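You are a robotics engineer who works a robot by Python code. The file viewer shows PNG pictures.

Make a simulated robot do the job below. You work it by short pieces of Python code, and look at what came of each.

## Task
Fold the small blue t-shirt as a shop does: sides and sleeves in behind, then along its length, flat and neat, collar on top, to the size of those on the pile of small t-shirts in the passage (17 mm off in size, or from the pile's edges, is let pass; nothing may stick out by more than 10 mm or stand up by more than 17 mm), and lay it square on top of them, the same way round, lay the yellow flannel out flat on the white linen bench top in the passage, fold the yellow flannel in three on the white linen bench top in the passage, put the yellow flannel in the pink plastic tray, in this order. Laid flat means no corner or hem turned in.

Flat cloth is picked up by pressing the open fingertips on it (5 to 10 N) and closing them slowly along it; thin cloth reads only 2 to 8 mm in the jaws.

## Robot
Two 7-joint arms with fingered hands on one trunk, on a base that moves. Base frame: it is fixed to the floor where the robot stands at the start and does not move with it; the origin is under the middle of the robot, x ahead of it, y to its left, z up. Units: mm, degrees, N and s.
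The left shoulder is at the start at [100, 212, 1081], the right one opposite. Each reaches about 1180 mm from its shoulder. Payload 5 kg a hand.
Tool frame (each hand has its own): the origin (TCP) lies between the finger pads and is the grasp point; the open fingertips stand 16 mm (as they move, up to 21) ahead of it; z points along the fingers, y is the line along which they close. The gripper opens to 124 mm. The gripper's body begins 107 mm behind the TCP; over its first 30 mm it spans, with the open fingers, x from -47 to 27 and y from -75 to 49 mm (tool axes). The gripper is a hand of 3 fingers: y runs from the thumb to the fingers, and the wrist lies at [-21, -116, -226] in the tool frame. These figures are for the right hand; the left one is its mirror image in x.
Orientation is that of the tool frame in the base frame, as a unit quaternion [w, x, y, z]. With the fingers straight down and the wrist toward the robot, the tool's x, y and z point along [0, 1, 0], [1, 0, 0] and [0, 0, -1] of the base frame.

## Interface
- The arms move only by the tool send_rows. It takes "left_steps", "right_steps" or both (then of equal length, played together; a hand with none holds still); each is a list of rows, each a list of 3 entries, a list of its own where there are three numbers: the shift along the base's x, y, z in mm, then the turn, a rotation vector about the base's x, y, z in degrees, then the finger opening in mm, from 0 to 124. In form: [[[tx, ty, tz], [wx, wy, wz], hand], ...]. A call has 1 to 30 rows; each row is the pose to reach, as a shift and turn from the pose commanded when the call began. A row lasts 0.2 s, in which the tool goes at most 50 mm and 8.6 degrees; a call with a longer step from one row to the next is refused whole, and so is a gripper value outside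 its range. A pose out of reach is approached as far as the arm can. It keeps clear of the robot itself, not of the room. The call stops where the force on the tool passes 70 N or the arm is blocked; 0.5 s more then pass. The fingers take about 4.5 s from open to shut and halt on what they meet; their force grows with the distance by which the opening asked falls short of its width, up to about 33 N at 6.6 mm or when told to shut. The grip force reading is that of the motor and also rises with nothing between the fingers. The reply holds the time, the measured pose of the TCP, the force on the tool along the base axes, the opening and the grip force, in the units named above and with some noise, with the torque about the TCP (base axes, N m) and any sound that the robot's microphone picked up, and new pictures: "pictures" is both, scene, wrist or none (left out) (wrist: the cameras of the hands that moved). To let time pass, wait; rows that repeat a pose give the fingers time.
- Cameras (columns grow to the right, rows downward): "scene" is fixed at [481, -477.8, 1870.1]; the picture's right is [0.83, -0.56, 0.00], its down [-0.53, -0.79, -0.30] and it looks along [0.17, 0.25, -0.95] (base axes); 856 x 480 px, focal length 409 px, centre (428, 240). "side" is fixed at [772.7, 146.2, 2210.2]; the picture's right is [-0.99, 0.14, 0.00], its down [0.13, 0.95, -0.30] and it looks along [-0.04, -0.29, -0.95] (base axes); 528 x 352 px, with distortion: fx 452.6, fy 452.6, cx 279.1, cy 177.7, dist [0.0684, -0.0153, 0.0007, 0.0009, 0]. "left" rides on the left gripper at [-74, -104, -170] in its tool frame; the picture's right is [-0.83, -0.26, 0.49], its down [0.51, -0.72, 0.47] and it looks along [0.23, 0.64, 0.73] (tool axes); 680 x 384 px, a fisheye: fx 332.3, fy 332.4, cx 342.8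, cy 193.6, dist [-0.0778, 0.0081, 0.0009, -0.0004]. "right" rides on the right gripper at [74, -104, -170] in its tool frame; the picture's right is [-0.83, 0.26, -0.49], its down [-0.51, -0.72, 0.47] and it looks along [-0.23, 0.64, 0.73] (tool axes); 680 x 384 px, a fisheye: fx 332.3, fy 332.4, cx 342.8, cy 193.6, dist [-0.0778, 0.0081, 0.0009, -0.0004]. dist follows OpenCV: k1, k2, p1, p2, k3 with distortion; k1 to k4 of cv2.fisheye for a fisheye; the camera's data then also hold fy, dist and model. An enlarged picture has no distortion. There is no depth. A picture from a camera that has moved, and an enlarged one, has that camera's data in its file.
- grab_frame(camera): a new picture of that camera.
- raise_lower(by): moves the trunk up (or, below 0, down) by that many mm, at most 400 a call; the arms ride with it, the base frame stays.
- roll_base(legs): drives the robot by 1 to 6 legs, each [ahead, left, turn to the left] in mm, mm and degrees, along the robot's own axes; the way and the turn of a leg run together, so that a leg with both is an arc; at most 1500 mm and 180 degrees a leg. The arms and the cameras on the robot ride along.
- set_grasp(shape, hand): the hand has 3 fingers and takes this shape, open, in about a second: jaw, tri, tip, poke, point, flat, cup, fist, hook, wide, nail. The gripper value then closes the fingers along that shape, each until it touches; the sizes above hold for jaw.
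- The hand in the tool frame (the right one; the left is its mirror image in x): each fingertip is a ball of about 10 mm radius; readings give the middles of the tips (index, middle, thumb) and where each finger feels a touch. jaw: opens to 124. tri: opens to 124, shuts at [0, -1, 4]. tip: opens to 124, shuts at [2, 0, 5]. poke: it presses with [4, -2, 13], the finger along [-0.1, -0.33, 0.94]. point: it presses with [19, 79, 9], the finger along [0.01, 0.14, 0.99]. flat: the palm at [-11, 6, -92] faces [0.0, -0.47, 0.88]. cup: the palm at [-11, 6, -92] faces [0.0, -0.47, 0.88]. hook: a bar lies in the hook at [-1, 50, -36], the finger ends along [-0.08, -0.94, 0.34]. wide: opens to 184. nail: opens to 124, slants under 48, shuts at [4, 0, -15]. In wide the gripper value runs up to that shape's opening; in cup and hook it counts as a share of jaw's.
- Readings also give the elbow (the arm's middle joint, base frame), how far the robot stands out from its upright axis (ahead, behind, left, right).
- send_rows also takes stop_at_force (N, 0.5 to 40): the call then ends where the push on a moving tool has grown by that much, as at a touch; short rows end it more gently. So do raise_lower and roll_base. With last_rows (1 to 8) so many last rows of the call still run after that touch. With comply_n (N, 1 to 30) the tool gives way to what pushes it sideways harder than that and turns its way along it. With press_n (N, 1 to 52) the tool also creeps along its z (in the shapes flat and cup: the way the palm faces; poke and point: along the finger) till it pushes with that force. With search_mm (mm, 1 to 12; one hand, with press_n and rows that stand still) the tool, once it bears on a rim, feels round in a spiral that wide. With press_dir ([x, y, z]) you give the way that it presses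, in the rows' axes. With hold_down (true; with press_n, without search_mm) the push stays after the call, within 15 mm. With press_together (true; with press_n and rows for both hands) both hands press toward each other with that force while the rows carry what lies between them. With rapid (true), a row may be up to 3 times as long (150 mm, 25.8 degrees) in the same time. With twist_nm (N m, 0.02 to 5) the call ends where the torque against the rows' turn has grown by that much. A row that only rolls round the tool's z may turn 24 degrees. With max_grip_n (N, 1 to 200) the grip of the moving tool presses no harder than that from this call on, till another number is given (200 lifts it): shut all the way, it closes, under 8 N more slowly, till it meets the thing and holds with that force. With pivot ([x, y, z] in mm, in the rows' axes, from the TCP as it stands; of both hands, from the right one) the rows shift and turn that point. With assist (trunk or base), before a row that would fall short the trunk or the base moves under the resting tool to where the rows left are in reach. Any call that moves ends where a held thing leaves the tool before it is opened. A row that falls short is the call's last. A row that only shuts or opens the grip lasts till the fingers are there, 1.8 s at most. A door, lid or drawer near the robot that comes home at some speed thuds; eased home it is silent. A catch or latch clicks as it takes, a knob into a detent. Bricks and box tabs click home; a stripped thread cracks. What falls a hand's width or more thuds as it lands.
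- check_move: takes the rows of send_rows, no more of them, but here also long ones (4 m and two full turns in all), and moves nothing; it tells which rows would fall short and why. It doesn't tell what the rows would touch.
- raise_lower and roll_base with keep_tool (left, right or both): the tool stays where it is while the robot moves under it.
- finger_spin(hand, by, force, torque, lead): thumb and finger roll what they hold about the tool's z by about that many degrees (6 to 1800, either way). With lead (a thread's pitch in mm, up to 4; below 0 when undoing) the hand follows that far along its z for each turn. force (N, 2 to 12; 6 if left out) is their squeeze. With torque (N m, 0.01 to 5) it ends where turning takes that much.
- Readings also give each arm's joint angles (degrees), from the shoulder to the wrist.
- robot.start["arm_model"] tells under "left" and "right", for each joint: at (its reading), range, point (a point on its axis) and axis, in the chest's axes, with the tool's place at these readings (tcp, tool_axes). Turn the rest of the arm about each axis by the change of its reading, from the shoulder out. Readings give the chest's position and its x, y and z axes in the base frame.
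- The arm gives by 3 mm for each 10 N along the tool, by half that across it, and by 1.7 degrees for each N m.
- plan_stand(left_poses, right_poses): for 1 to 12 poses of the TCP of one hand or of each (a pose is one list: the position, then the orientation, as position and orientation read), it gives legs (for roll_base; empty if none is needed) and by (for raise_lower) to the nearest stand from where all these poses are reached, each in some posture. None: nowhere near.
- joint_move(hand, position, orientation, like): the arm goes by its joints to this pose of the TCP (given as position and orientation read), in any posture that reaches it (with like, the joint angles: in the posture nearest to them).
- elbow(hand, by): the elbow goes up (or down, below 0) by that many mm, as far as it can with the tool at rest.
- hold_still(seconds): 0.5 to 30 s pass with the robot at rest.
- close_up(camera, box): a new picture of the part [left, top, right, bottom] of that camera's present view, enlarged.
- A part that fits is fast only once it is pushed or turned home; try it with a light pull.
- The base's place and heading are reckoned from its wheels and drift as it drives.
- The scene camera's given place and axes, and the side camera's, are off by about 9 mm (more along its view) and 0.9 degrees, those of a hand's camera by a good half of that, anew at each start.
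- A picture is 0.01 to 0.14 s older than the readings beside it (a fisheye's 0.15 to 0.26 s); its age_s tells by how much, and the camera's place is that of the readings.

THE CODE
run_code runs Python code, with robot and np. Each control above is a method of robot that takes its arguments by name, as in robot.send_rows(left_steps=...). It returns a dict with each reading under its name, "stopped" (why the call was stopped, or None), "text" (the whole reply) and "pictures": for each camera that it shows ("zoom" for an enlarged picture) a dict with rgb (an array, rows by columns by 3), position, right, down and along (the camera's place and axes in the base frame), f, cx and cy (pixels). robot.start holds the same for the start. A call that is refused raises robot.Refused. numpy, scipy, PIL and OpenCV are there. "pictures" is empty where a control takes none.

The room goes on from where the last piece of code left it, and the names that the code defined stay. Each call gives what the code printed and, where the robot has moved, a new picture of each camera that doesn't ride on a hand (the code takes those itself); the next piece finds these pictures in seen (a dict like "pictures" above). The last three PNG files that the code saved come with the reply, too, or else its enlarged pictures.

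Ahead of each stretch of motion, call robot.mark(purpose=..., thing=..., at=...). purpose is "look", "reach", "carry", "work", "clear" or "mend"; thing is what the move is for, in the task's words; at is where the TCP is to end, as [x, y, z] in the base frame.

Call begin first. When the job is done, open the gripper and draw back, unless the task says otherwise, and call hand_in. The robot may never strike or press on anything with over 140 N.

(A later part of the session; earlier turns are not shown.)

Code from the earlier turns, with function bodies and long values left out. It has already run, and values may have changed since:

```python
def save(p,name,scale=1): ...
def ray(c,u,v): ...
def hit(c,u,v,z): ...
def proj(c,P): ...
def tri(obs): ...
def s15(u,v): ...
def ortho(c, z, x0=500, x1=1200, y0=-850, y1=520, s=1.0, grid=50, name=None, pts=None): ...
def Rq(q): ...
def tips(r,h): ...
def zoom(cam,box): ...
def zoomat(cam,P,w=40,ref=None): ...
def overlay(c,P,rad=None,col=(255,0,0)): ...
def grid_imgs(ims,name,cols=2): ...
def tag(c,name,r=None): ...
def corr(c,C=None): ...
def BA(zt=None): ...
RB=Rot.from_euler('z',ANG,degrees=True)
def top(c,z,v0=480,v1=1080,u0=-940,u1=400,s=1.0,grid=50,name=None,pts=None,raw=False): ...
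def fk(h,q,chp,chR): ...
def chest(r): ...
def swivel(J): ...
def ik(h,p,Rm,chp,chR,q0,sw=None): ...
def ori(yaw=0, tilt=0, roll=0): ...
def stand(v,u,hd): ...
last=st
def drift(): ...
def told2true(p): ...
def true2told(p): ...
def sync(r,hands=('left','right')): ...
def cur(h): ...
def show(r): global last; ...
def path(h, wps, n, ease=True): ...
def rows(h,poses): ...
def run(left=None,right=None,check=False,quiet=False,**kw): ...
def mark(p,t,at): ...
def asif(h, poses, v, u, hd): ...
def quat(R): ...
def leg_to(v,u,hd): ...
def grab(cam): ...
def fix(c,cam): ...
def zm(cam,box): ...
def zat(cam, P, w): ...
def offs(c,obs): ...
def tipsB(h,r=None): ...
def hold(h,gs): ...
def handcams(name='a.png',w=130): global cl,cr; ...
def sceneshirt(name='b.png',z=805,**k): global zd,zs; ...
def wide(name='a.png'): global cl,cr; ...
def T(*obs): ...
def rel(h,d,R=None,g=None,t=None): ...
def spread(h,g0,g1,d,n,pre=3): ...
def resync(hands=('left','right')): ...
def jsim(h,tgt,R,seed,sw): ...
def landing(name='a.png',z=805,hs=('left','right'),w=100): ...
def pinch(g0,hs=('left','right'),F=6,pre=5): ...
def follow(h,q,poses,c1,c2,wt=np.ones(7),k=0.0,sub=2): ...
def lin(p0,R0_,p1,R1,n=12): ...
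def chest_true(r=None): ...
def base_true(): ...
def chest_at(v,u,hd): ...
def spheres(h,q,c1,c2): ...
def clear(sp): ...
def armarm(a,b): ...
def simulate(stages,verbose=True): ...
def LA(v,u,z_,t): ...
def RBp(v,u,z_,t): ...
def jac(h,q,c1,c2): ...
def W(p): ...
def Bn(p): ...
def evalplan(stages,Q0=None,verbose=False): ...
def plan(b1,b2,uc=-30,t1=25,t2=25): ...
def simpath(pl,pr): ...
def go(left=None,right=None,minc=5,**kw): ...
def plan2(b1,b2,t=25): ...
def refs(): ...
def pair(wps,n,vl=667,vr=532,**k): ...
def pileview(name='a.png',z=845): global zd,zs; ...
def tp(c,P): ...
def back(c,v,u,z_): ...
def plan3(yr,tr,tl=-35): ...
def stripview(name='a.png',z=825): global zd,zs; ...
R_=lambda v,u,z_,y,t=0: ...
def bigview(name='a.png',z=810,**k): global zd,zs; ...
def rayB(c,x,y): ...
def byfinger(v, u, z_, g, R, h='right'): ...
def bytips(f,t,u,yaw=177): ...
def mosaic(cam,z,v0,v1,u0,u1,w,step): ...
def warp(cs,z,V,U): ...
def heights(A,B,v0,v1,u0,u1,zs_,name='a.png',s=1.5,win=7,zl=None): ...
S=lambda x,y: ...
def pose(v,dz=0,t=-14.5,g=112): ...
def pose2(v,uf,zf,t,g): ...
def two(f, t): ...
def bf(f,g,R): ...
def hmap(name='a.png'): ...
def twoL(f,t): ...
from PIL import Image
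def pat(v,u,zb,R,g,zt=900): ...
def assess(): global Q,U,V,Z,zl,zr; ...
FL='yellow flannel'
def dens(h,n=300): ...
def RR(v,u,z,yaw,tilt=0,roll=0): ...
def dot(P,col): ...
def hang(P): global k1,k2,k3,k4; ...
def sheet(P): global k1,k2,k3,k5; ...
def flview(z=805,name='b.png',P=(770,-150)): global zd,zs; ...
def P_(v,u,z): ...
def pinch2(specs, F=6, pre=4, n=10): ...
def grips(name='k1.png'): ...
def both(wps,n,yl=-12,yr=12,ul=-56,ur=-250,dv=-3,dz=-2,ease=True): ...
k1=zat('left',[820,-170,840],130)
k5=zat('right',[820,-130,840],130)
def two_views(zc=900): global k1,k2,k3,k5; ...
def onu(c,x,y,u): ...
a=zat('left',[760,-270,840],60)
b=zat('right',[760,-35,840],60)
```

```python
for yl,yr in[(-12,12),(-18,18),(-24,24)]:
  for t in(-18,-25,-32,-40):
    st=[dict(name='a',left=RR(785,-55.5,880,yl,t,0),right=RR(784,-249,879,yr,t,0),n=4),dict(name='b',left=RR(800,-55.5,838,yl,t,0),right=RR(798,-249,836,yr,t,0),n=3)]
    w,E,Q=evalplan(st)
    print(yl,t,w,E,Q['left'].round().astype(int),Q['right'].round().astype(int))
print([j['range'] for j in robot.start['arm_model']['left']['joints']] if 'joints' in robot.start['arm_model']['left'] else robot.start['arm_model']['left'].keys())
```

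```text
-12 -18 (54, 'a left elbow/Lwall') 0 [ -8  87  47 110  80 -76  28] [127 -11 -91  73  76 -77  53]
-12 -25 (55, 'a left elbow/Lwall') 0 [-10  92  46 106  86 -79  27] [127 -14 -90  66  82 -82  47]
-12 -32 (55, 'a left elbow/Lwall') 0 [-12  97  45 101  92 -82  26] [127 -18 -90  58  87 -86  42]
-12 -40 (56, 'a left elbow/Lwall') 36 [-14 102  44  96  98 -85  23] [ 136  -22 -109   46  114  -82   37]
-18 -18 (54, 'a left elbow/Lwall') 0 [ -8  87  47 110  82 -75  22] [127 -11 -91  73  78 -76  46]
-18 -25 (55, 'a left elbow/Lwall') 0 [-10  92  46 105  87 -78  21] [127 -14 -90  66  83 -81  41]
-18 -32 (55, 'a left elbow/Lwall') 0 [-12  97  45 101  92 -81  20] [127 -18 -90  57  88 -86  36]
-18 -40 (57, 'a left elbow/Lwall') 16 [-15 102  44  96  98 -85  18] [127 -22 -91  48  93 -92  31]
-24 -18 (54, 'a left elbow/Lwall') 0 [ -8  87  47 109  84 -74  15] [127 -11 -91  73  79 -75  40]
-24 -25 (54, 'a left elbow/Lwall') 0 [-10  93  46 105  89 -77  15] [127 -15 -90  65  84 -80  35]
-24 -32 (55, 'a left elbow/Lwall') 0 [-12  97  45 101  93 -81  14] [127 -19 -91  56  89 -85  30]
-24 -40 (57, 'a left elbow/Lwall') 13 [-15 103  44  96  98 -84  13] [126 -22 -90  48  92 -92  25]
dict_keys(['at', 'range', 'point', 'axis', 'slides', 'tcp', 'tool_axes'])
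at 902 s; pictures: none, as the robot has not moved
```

```python
mark('work',FL,[783,-55.5,880])
pl,pr=both([(772,891,-16,0,1),(783,880,-30,0,2)],7,yl=-16,yr=16,ul=-55.5,ur=-249,dv=0,dz=-1)
r=go(left=pl,right=pr)
two_views(850)
```

```text
sim left [ -8  93  48 105  91 -87  23] err 0 (53, 'elbow/Lwall')
sim right [130 -16 -88  63  88 -87  41] err 0 (115, 'knuck/bench')
sim arm-arm (6, 'cam/cam')
t 904.2 stopped None
  left [783.  -55.3 880.1] F [-1.3 -0.3 -0.2] w 5.1 g 32.8 elb [ 436.  210. 1107.] sw 90 [ -7  94  47 104  91 -87  23]
  right [ 783.5 -248.7  878.9] F [-0.9  0.9 -1.5] w 0.9 g 32.5 elb [ 534. -619. 1110.] sw -90 [130 -16 -88  63  87 -87  42]
   {'stopped': None, 'text': "clock: 904.2\nleft_position: [789.5, 42.5, 880.1]\nleft_orientation: [-0.197, 0.734, 0.627, -0.172]\nleft_contact_force: [-1.2, -0.5, -0.2]\nleft_moment: [-0.42, -0.3, 0.07]\nleft_grip_width: 5.1\nleft_grip_force: 32.8\nleft_shape: jaw\nleft_fingertips: [[-3.5, 12.4, 3.7], [16.0, 9.0, 2.6], [1.8, -6.6, 1.0]]\nleft_joint angles: [-7.1, 93.7, 47.4, 104.5, 91.2, -86.8, 22.6]\nleft_elbow: [412.1, 261.9, 1107.0]\nright_position: [814.2, -149.3, 878.9]\nright_orientation: [-0.142, 0.533, 0.806, -0.215]\nright_contact_force: [-1.0, 0.8, -1.5]\nright_moment: [0.36, -0.14, -0.06]\nright_grip_width: 0.9\nright_grip_force: 32.5\nright_shape: jaw\nright_fingertips: [[12.2, 12.9, 6.1], [-15.3, 7.3, 3.3], [3.3, -6.4, 2.3]]\nright_joint angles: [129.6, -15.6, -87.7, 63.2, 87.4, -87.4, 41.8]\nright_elbow: [612.9, -548.0, 1110.1]\nleft joints allow a turn about the tool's z of: [140.0, -50.0]\nright joints allow a turn about the tool's z of: [30.0, -70.0]\ntrunk travel left (down, up): [-271.0, 292.0]\nrobot x, y, heading: [91.1, -365.1, -14.2]\nstands out: [740.0, 300.0, 760.0, 290.0]\nchest position: [172.7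, -386.6, 1094.7]\nchest axes: [[0.7808, -0.1977, -0.5926], [0.2454, 0.9694, -0.0001], [0.5745, -0.1453, 0.8055]]", 'clock': 904.2, 'left_position': [789.5, 42.5, 880.1], 'left_orientation': [-0.197, 0.734, 0.627, -0.172], 'left_contact_force': [-1.2, -0.5, -0.2], 'left_moment': [-0.42, -0.3, 0.07], 'left_grip_width': 5.1, 'left_grip_force': 32.8, 'left_shape': 'jaw', 'left_fingertips': [[-3.5, 12.4, 3.7], [16.0, 9.0, 2.6], [1.8, -6.6, 1.0]], 'left_joint angles': [-7.1, 93.7, 47.4, 104.5, 91.2, -86.8, 22.6], 'left_elbow': [412.1, 261.9, 1107.0], 'right_position': [814.2, -149.3, 878.9], 'right_orientation': [-0.142, 0.533, 0.806, -0.215], 'right_contact_force': [-1.0, 0.8, -1.5], 'right_moment': [0.36, -0.14, -0.06], 'right_grip_width': 0.9, 'right_grip_force': 32.5, 'right_shape': 'jaw', 'right_fingertips': [[12.2, 12.9, 6.1], [-15.3, 7.3, 3.3], [3.3, -6.4, 2.3]], 'right_joint angles': [129.6, -15.6, -87.7, 63.2, 87.4, -87.4, 41.8], 'right_elbow': [612.9, -548.0, 1110.1], "left joints allow a turn about the tool's z of": [140.0, -50.0], "right joints allow a turn about the tool's z of": [30.0, -70.0], 'trunk travel left (down, up)': [-271.0, 292.0], 'robot x, y, heading': [91.1, -365.1, -14.2], 'stands out': [740.0, 300.0, 760.0, 290.0], 'chest position': [172.7, -386.6, 1094.7], 'chest axes': [[0.7808, -0.1977, -0.5926], [0.2454, 0.9694, -0.0001], [0.5745, -0.1453, 0.8055]]}
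at 904 s; pictures: scene, side, k1.png, k2.png, k3.png
```

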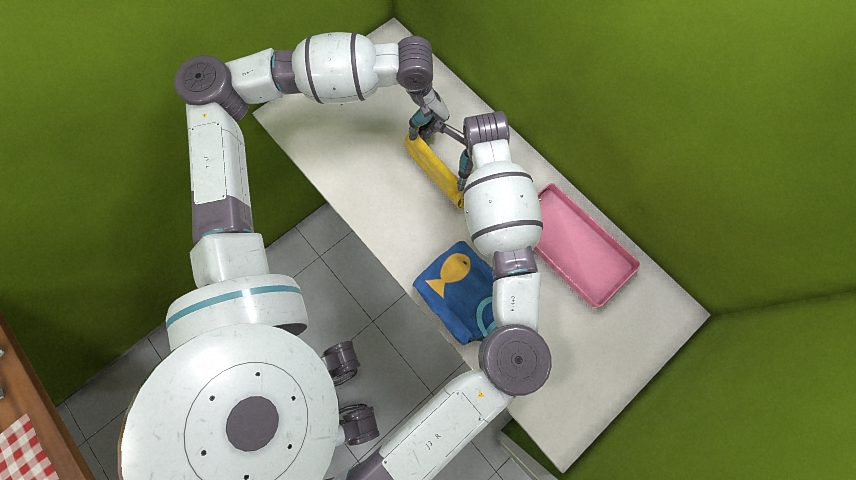

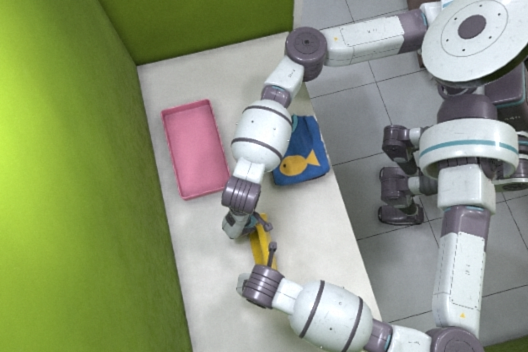

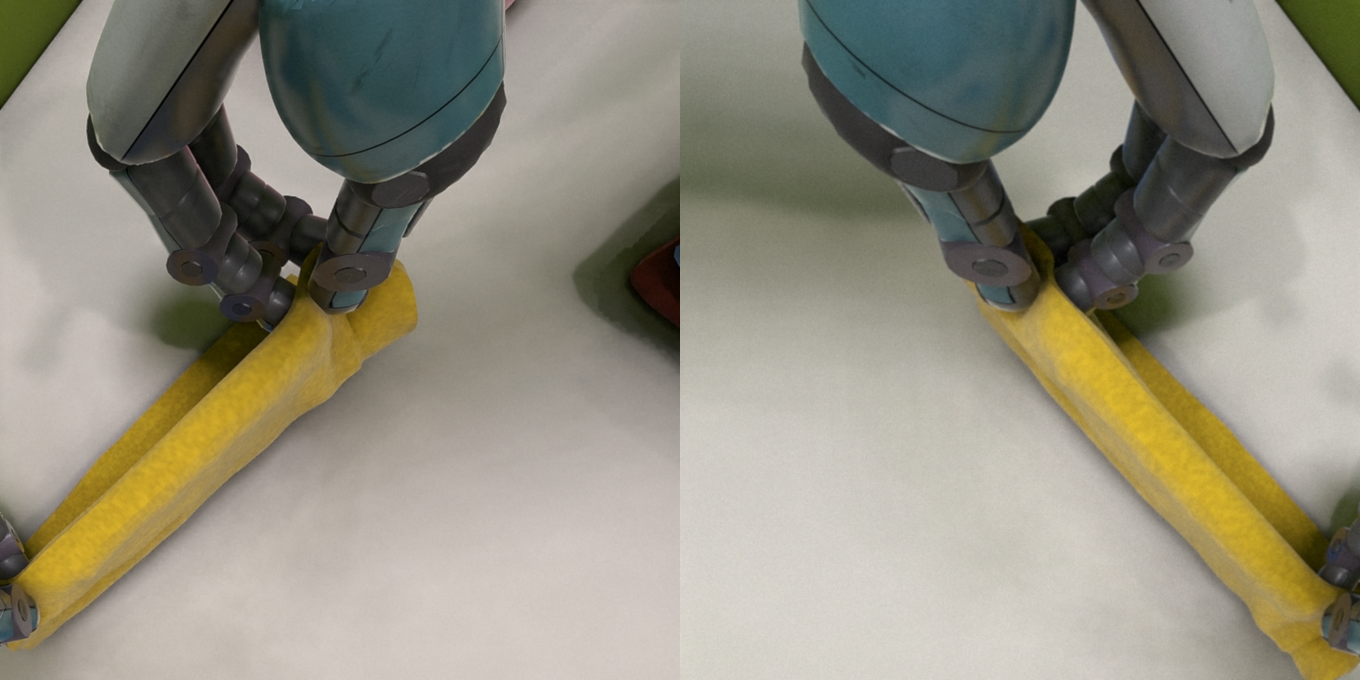

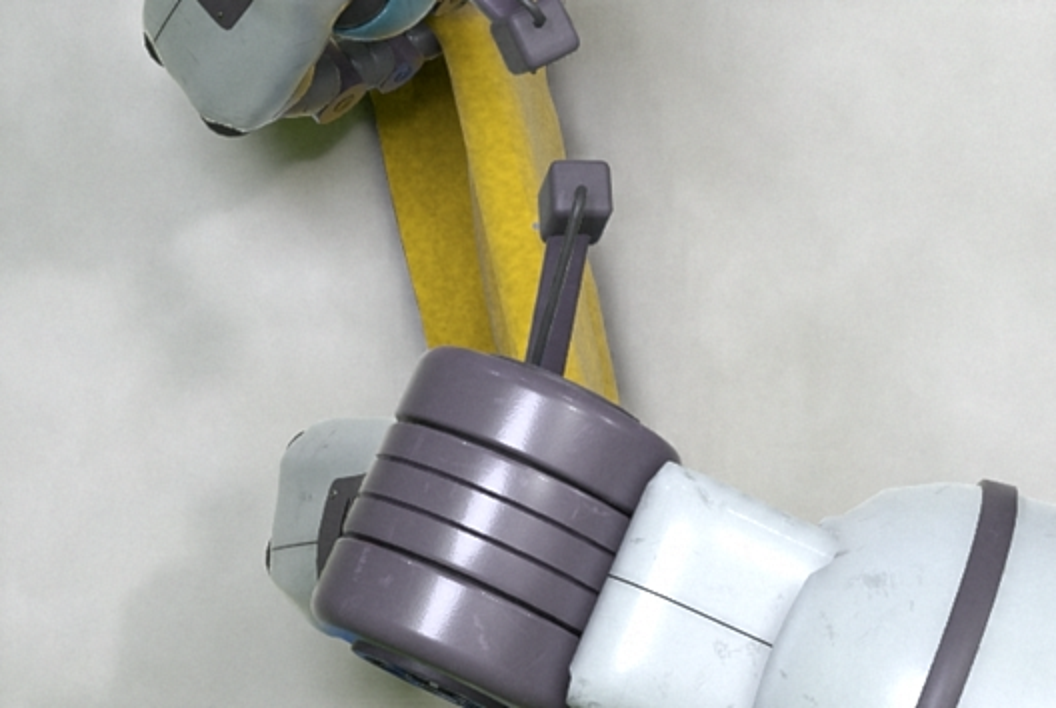

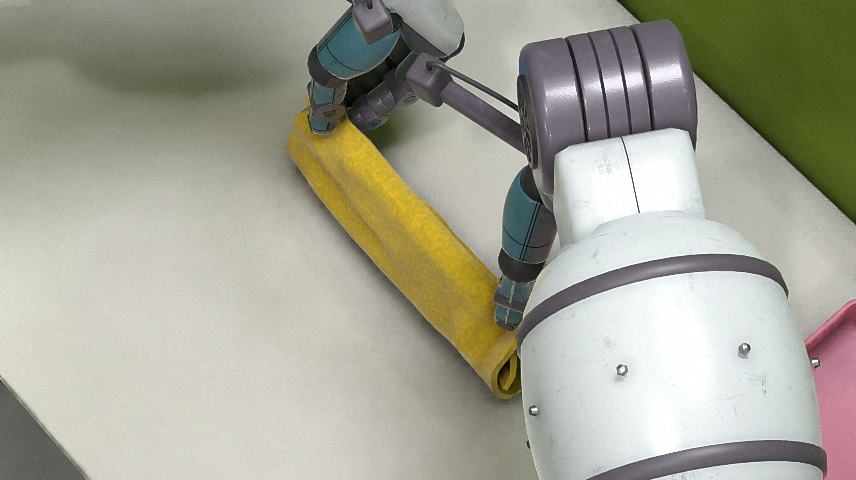

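```python
_show=show
def show(r):
    r2={k:v for k,v in r.items()}
    import io,contextlib
    b=io.StringIO()
    with contextlib.redirect_stdout(b): _show(r)
    print('\n'.join(l for l in b.getvalue().split('\n') if l.strip() and not l.strip().startswith("{'stopped'")))
a=zat('scene',[760,-275,835],25)
Image.fromarray(a['rgb']).save('k3.png')
flview(z=803,P=(780,-150))
```

```text
at 904 s; pictures: k3.png, b.png
```

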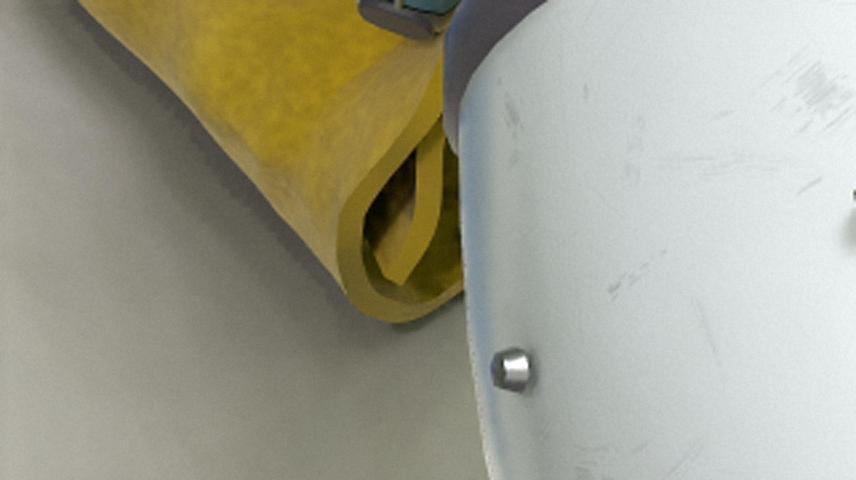

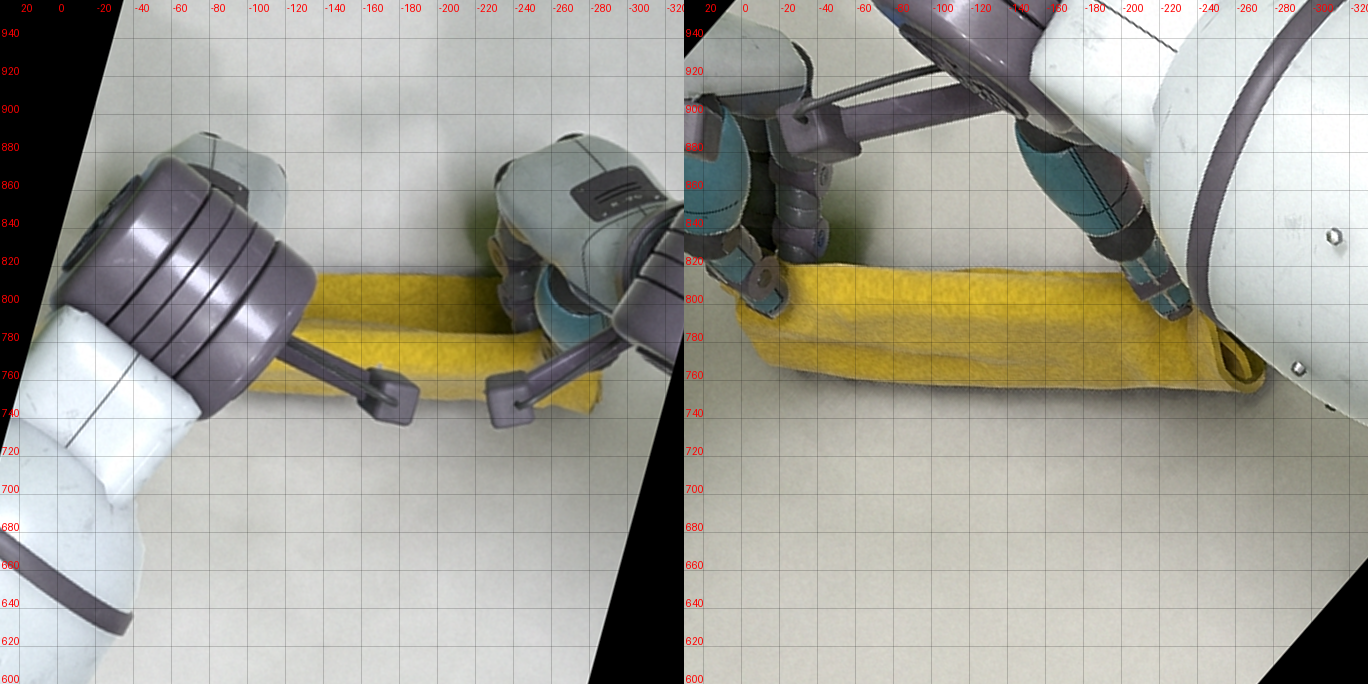

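```python
_show0=_show
def show(r):
    global last
    last=r
    print('t',r['clock'],'stopped',r['stopped'])
    for h in('left','right'):
        print(' ',h,Bn(told2true(r[h+'_position'])).round(1),'F',RB.inv().apply(r[h+'_contact_force']).round(1),'w',r[h+'_grip_width'],'g',r[h+'_grip_force'],'elb',Bn(told2true(r[h+'_elbow'])).round(0),np.round(r[h+'_joint angles']).astype(int))
    for k in r:
        if 'sound' in k or 'heard' in k or 'touch' in k: print('  ',k,r[k])
mark('work',FL,[793,-55.5,840])
pl,pr=both([(790,860,-31,0,1),(793,840,-31,0,2)],6,yl=-16,yr=16,ul=-55.5,ur=-249,dv=0,dz=-2)
r=go(left=pl,right=pr)
two_views(825)
a=zat('scene',[770,-275,825],30)
Image.fromarray(a['rgb']).save('k3.png')
flview(z=810,P=(780,-150))
```

```text
sim left [-10  95  45 103  91 -82  22] err 0 (75, 'knuck/bench')
sim right [127 -17 -90  60  87 -86  40] err 0 (73, 'knuck/bench')
sim arm-arm (4, 'cam/cam')
t 905.8 stopped None
  left [794.  -55.7 840.3] F [-1.2 -0.7 -0.4] w 4.9 g 32.4 elb [ 447.  202. 1114.] [-10  96  44 103  91 -82  22]
  right [ 793.1 -249.2  838.8] F [-1.4  1.4 -1. ] w 0.8 g 32.7 elb [ 534. -607. 1085.] [126 -17 -89  60  86 -86  40]
at 906 s; pictures: scene, side, k2.png, k3.png, b.png
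```

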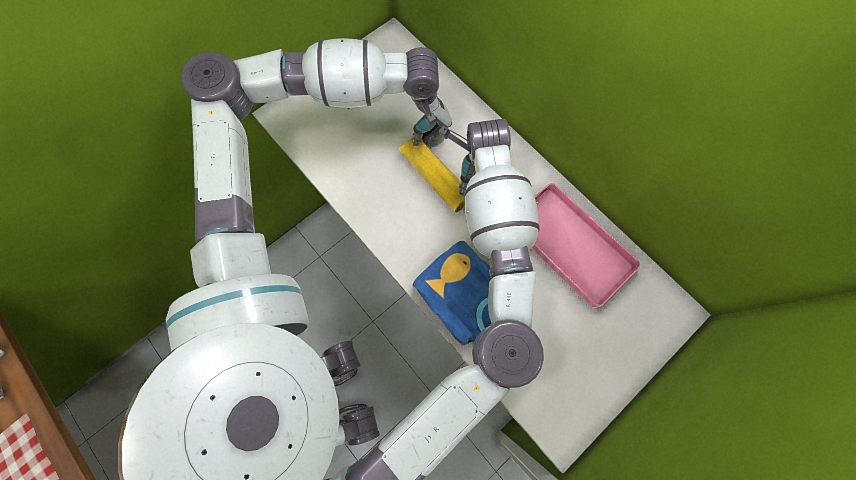

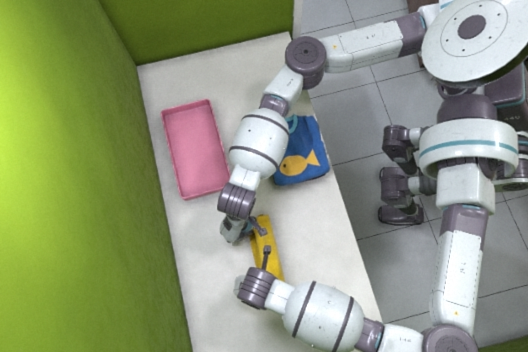

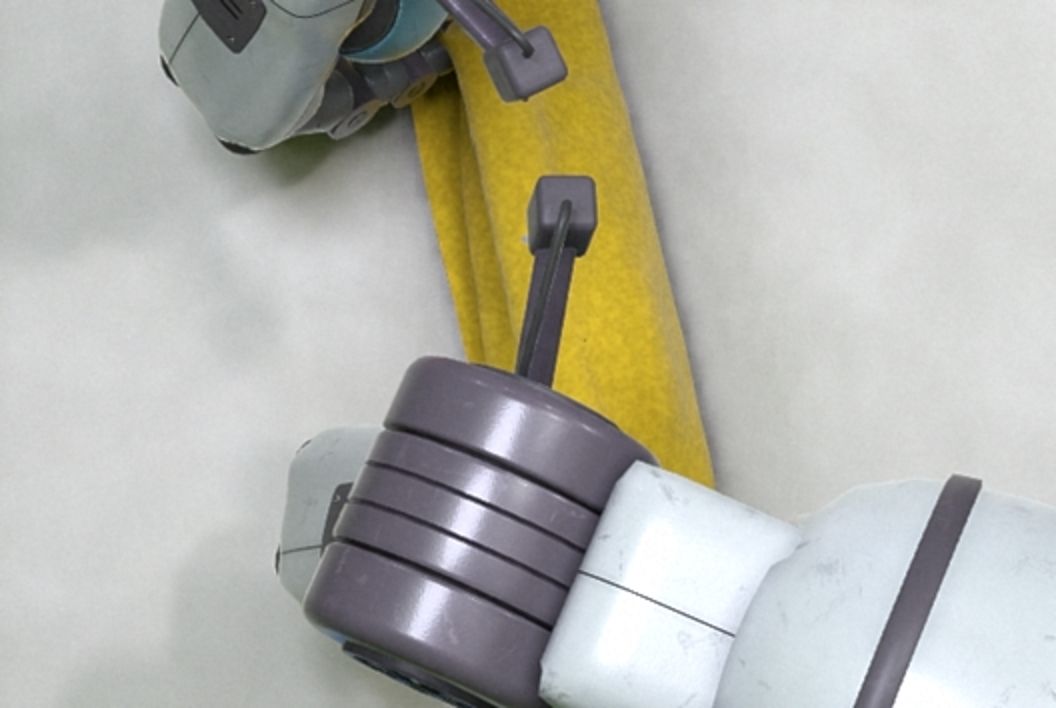

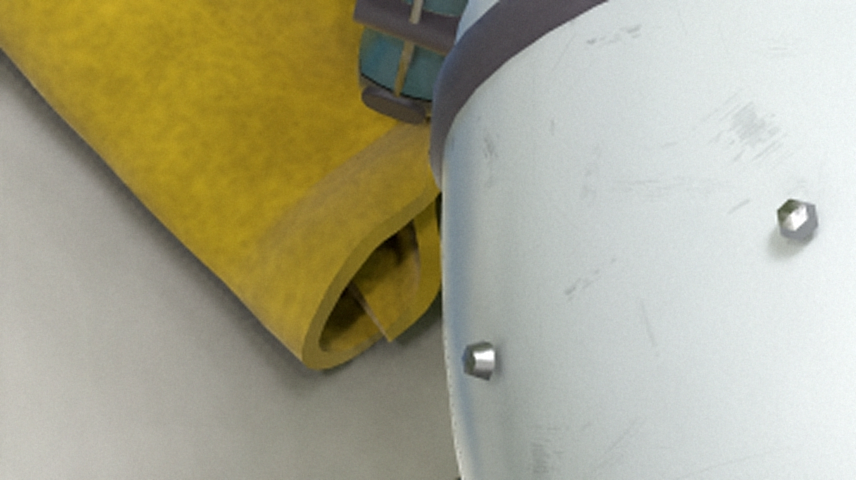

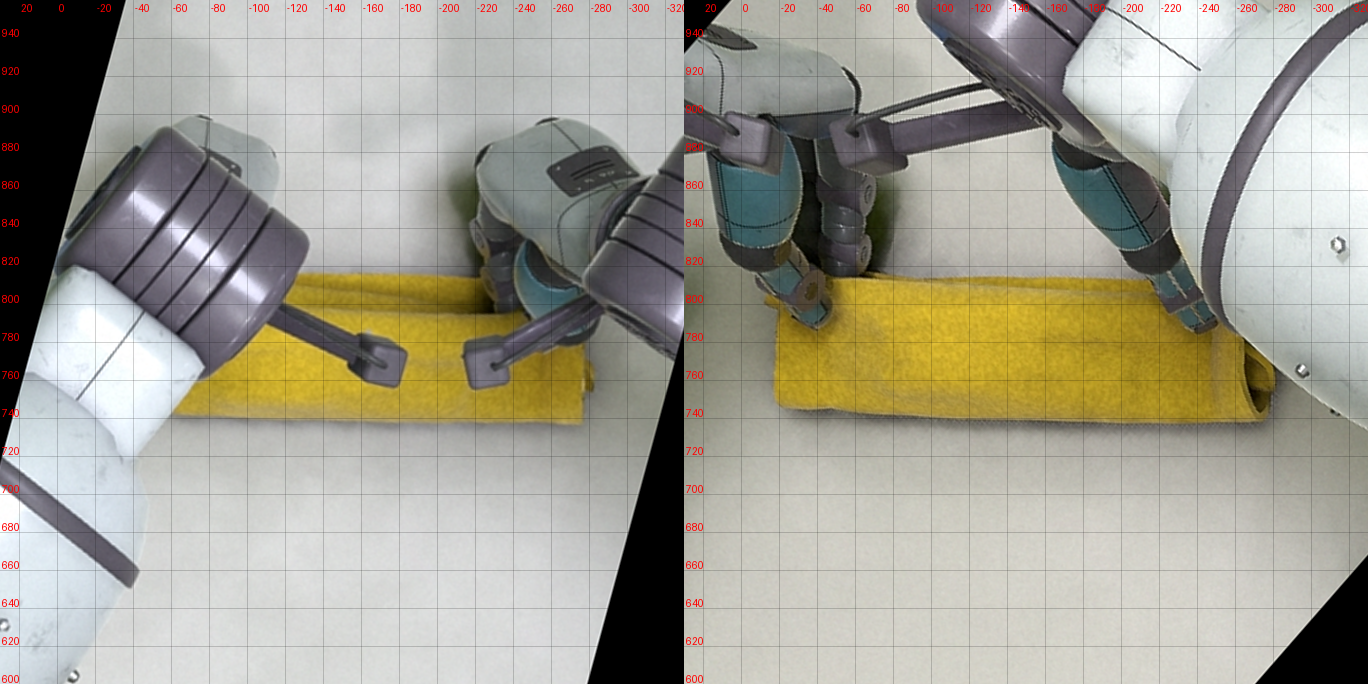

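View k1.png

```text
The path k1.png is not an absolute path, it should start with `/`. Maybe you meant /k1.png?
```

```python
k1=zat('left',[790,-200,825],130);k5=zat('right',[790,-100,825],130)
grid_imgs([k1['rgb'],k5['rgb']],'k1.png')
print(tipsB('left'),tipsB('right'))
```

```text
[[801.3682407  -61.39395329 830.69658248]
 [804.49029911 -42.00772139 833.42545844]
 [788.55818941 -52.2284505  842.87345172]] [[ 797.40169104 -235.29410267  826.8988793 ]
 [ 802.10500202 -263.57632902  832.32976679]
 [ 785.81186686 -247.80372245  840.13992867]]
at 906 s; pictures: k1.png
```

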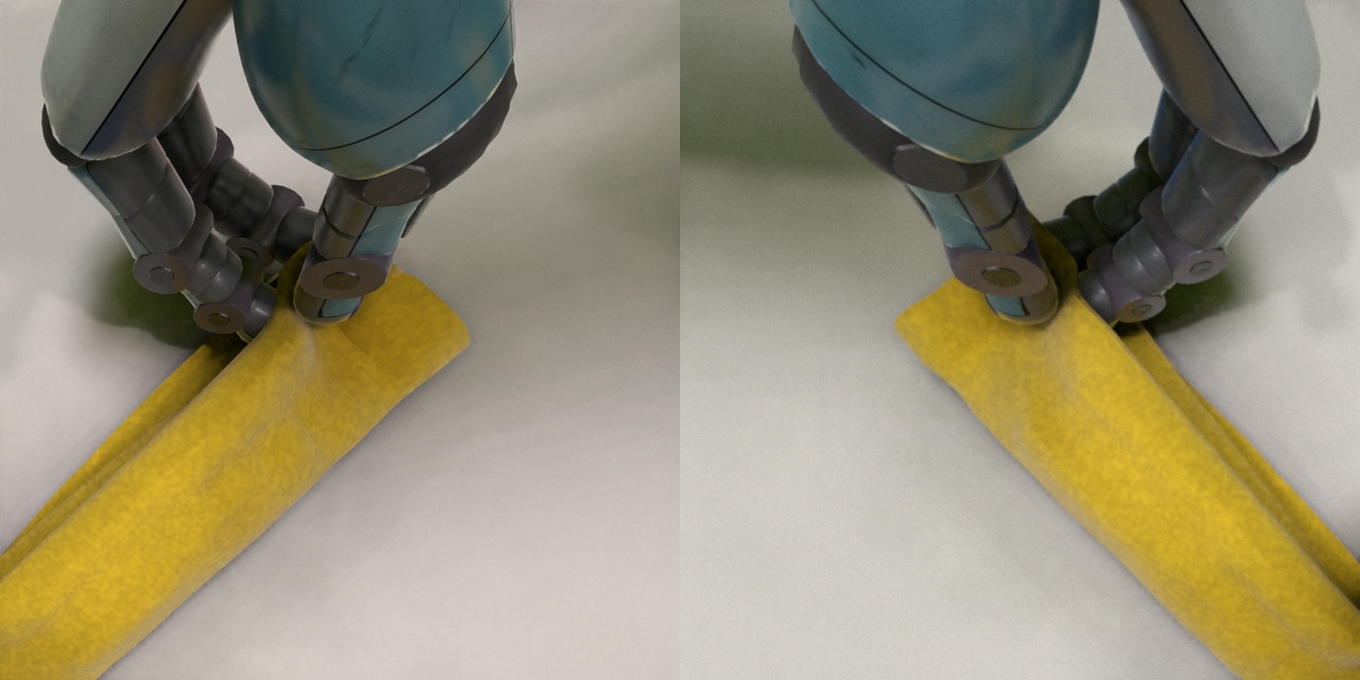

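```python
mark('clear',FL,[839,-55.5,845])
pl,pr=both([(800,837,-31,0,2),(805,838,-28,10,4),(817,840,-20,26,7),(829,842,-10,42,10),(839,845,0,56,13)],13,yl=-14,yr=14,ul=-55.5,ur=-249,dv=-1,dz=-2,ease=False)
r=go(left=pl,right=pr)
k1=zat('left',[790,-200,825],130);k5=zat('right',[790,-100,825],130)
grid_imgs([k1['rgb'],k5['rgb']],'k1.png')
a=zat('scene',[780,-255,825],45)
Image.fromarray(a['rgb']).save('k3.png')
flview(z=812,P=(780,-150))
```

```text
sim left [ -7  80  47 114  69 -63  28] err 0 (57, 'elbow/Lwall')
sim right [128  -7 -94  82  60 -66  61] err 0 (70, 'knuck/bench')
sim arm-arm (3, 'cam/cam')
t 909.1 stopped None
  left [838.1 -54.4 845.1] F [-0.3  0.5 -0.3] w 53.2 g 0.1 elb [ 364.  238. 1030.] [ -8  80  48 114  69 -62  27]
  right [ 837.7 -249.   842.4] F [-1.2 -0.6 -1.4] w 52.8 g 0.1 elb [ 527. -691. 1088.] [127  -7 -93  82  59 -66  61]
at 909 s; pictures: scene, side, k1.png, k3.png, b.png
```

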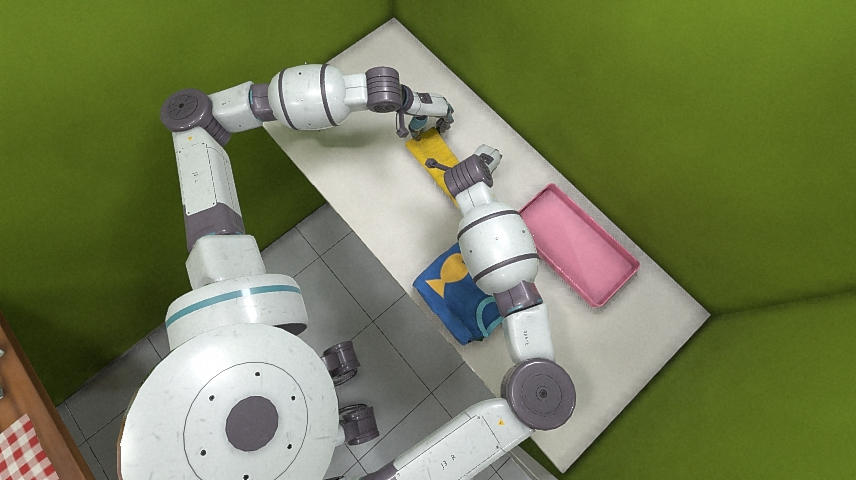

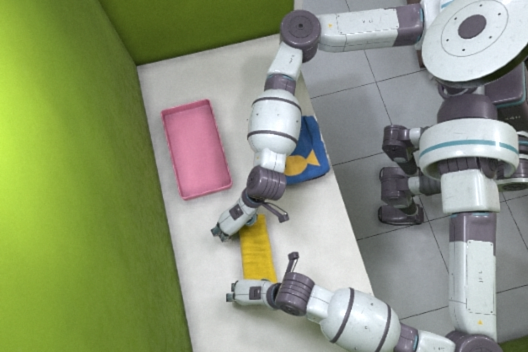

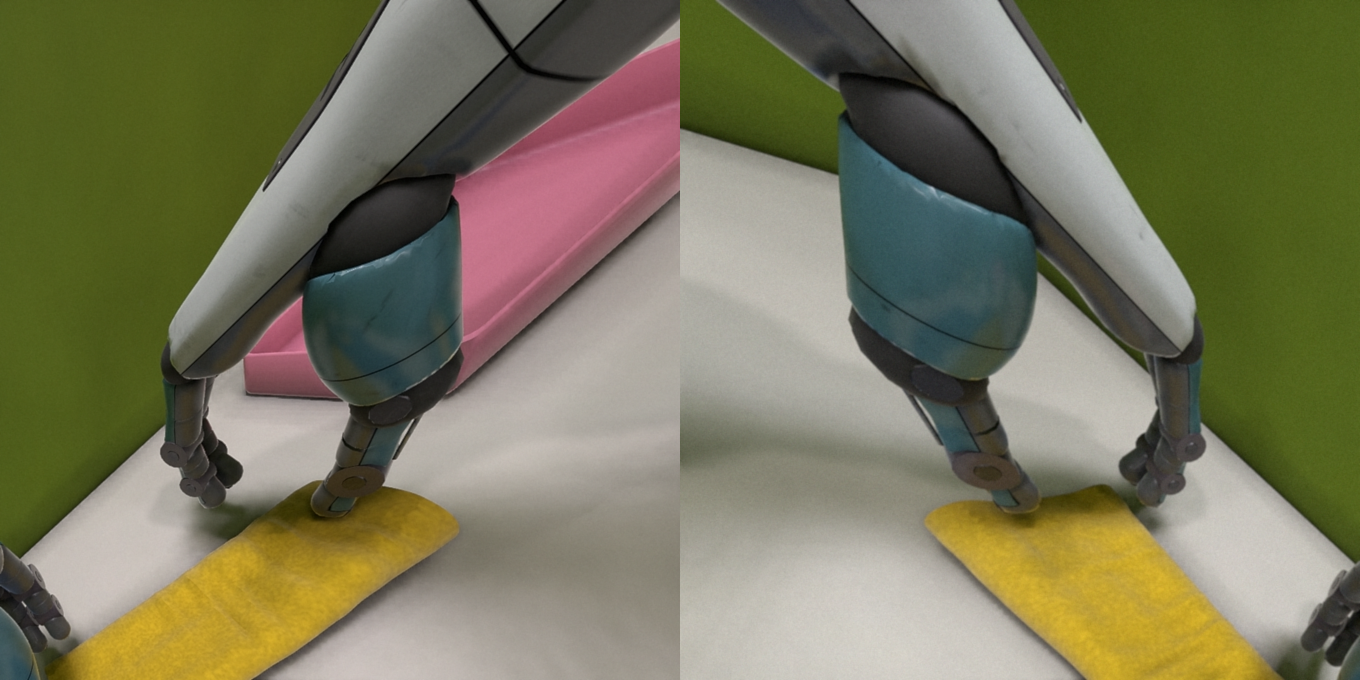

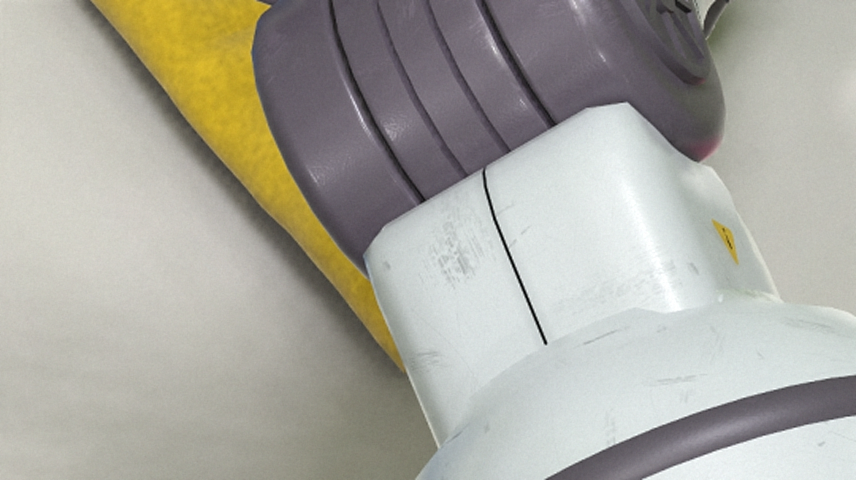

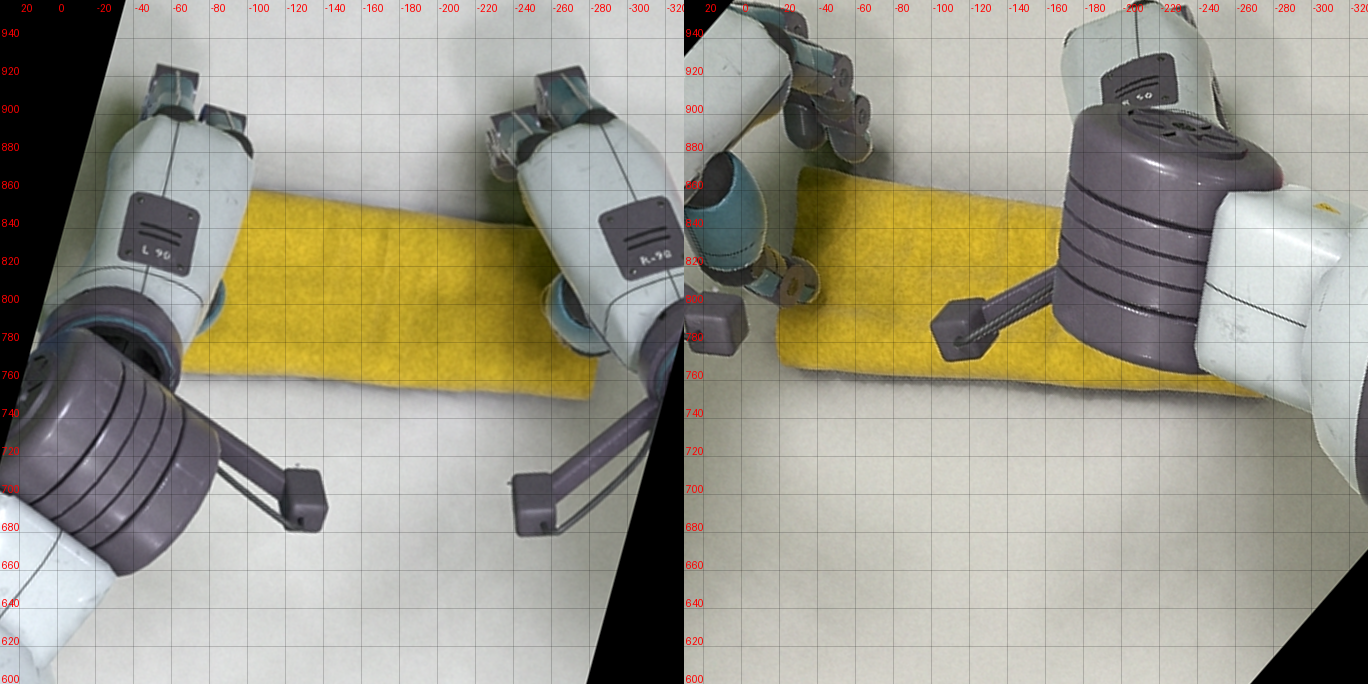

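```python
pl=path('left',[([842,-45,878],ori(-20,2),56,1),([850,20,885],ori(-55,8),56,2.3),([850,75,865],ori(-85,12),56,3.6)],12)
pr=path('right',[([838,-255,878],ori(20,2),56,1),([822,-295,903],ori(45,5),56,2.3),([800,-335,905],ori(70,8),56,3.6)],12)
simpath(pl,pr)
mark('look',FL,[850,75,865])
r=go(left=pl,right=pr)
a=zat('left',[815,-25,812],55); b=zat('right',[797,-280,812],55)
grid_imgs([a['rgb'],b['rgb']],'k1.png')
flview(z=812,P=(800,-150))
```

```text
left [ -3  90  37  72 139 -83 -87] err 0 (25, 'barrel/Lwall') elb [ 415.  221. 1080.]
right [121   8 -80  85  98 -56 -19] err 0 (28, 'elbow/Rwall') elb [ 486. -813. 1048.]
arm-arm (59, 'cam/cam')
sim left [ -3  90  37  72 139 -83 -87] err 0 (25, 'barrel/Lwall')
sim right [121   8 -80  85  98 -56 -19] err 0 (28, 'elbow/Rwall')
sim arm-arm (59, 'cam/cam')
Traceback (most recent call last):
  File "code335", line 5, in <module>
    r=go(left=pl,right=pr)
  File "code63", line 12, in go
    r=run(left=left,right=right,**kw);resync([h for h,p in(('left',left),('right',right)) if p is not None]);return r
  File "code14", line 44, in run
    r=robot.send_rows(**a,**kw)
Refused: row 5 steps farther than a row can; nothing moved
at 909 s; pictures: scene, side
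```

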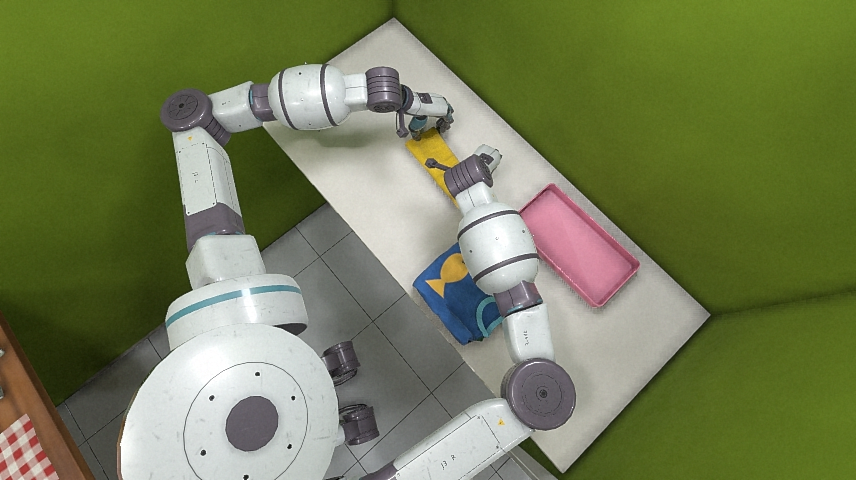

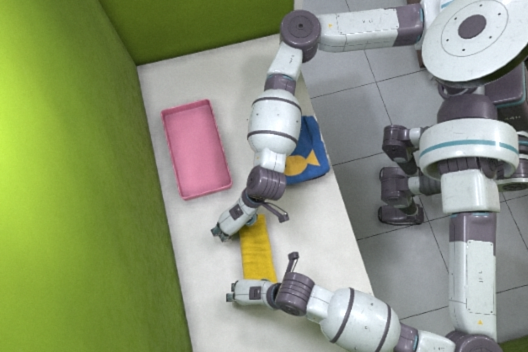

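```python
pl=path('left',[([842,-45,878],ori(-20,2),56,1),([850,15,885],ori(-52,8),56,2.4),([850,65,868],ori(-82,12),56,3.7)],15)
pr=path('right',[([838,-255,878],ori(20,2),56,1),([822,-295,903],ori(45,5),56,2.4),([803,-330,905],ori(68,8),56,3.7)],15)
mark('look',FL,[850,65,868])
r=go(left=pl,right=pr)
a=zat('left',[815,-25,812],55); b=zat('right',[797,-280,812],55)
grid_imgs([a['rgb'],b['rgb']],'k1.png')
flview(z=812,P=(800,-150))
```

```text
sim left [ -1  88  38  74 136 -80 -82] err 0 (28, 'barrel/Lwall')
sim right [122   8 -80  85  96 -55 -16] err 0 (31, 'elbow/Rwall')
sim arm-arm (58, 'cam/cam')
t 912.6 stopped None
  left [849.9  64.7 868.3] F [-0.5  0.3 -0.6] w 54.7 g 0.0 elb [ 407.  225. 1066.] [  0  88  37  75 136 -81 -82]
  right [ 803.1 -330.4  904.9] F [-0.7 -1.1 -1.3] w 53.0 g 0.1 elb [ 488. -812. 1046.] [121   8 -80  85  95 -55 -16]
at 913 s; pictures: scene, side, k1.png, b.png
```

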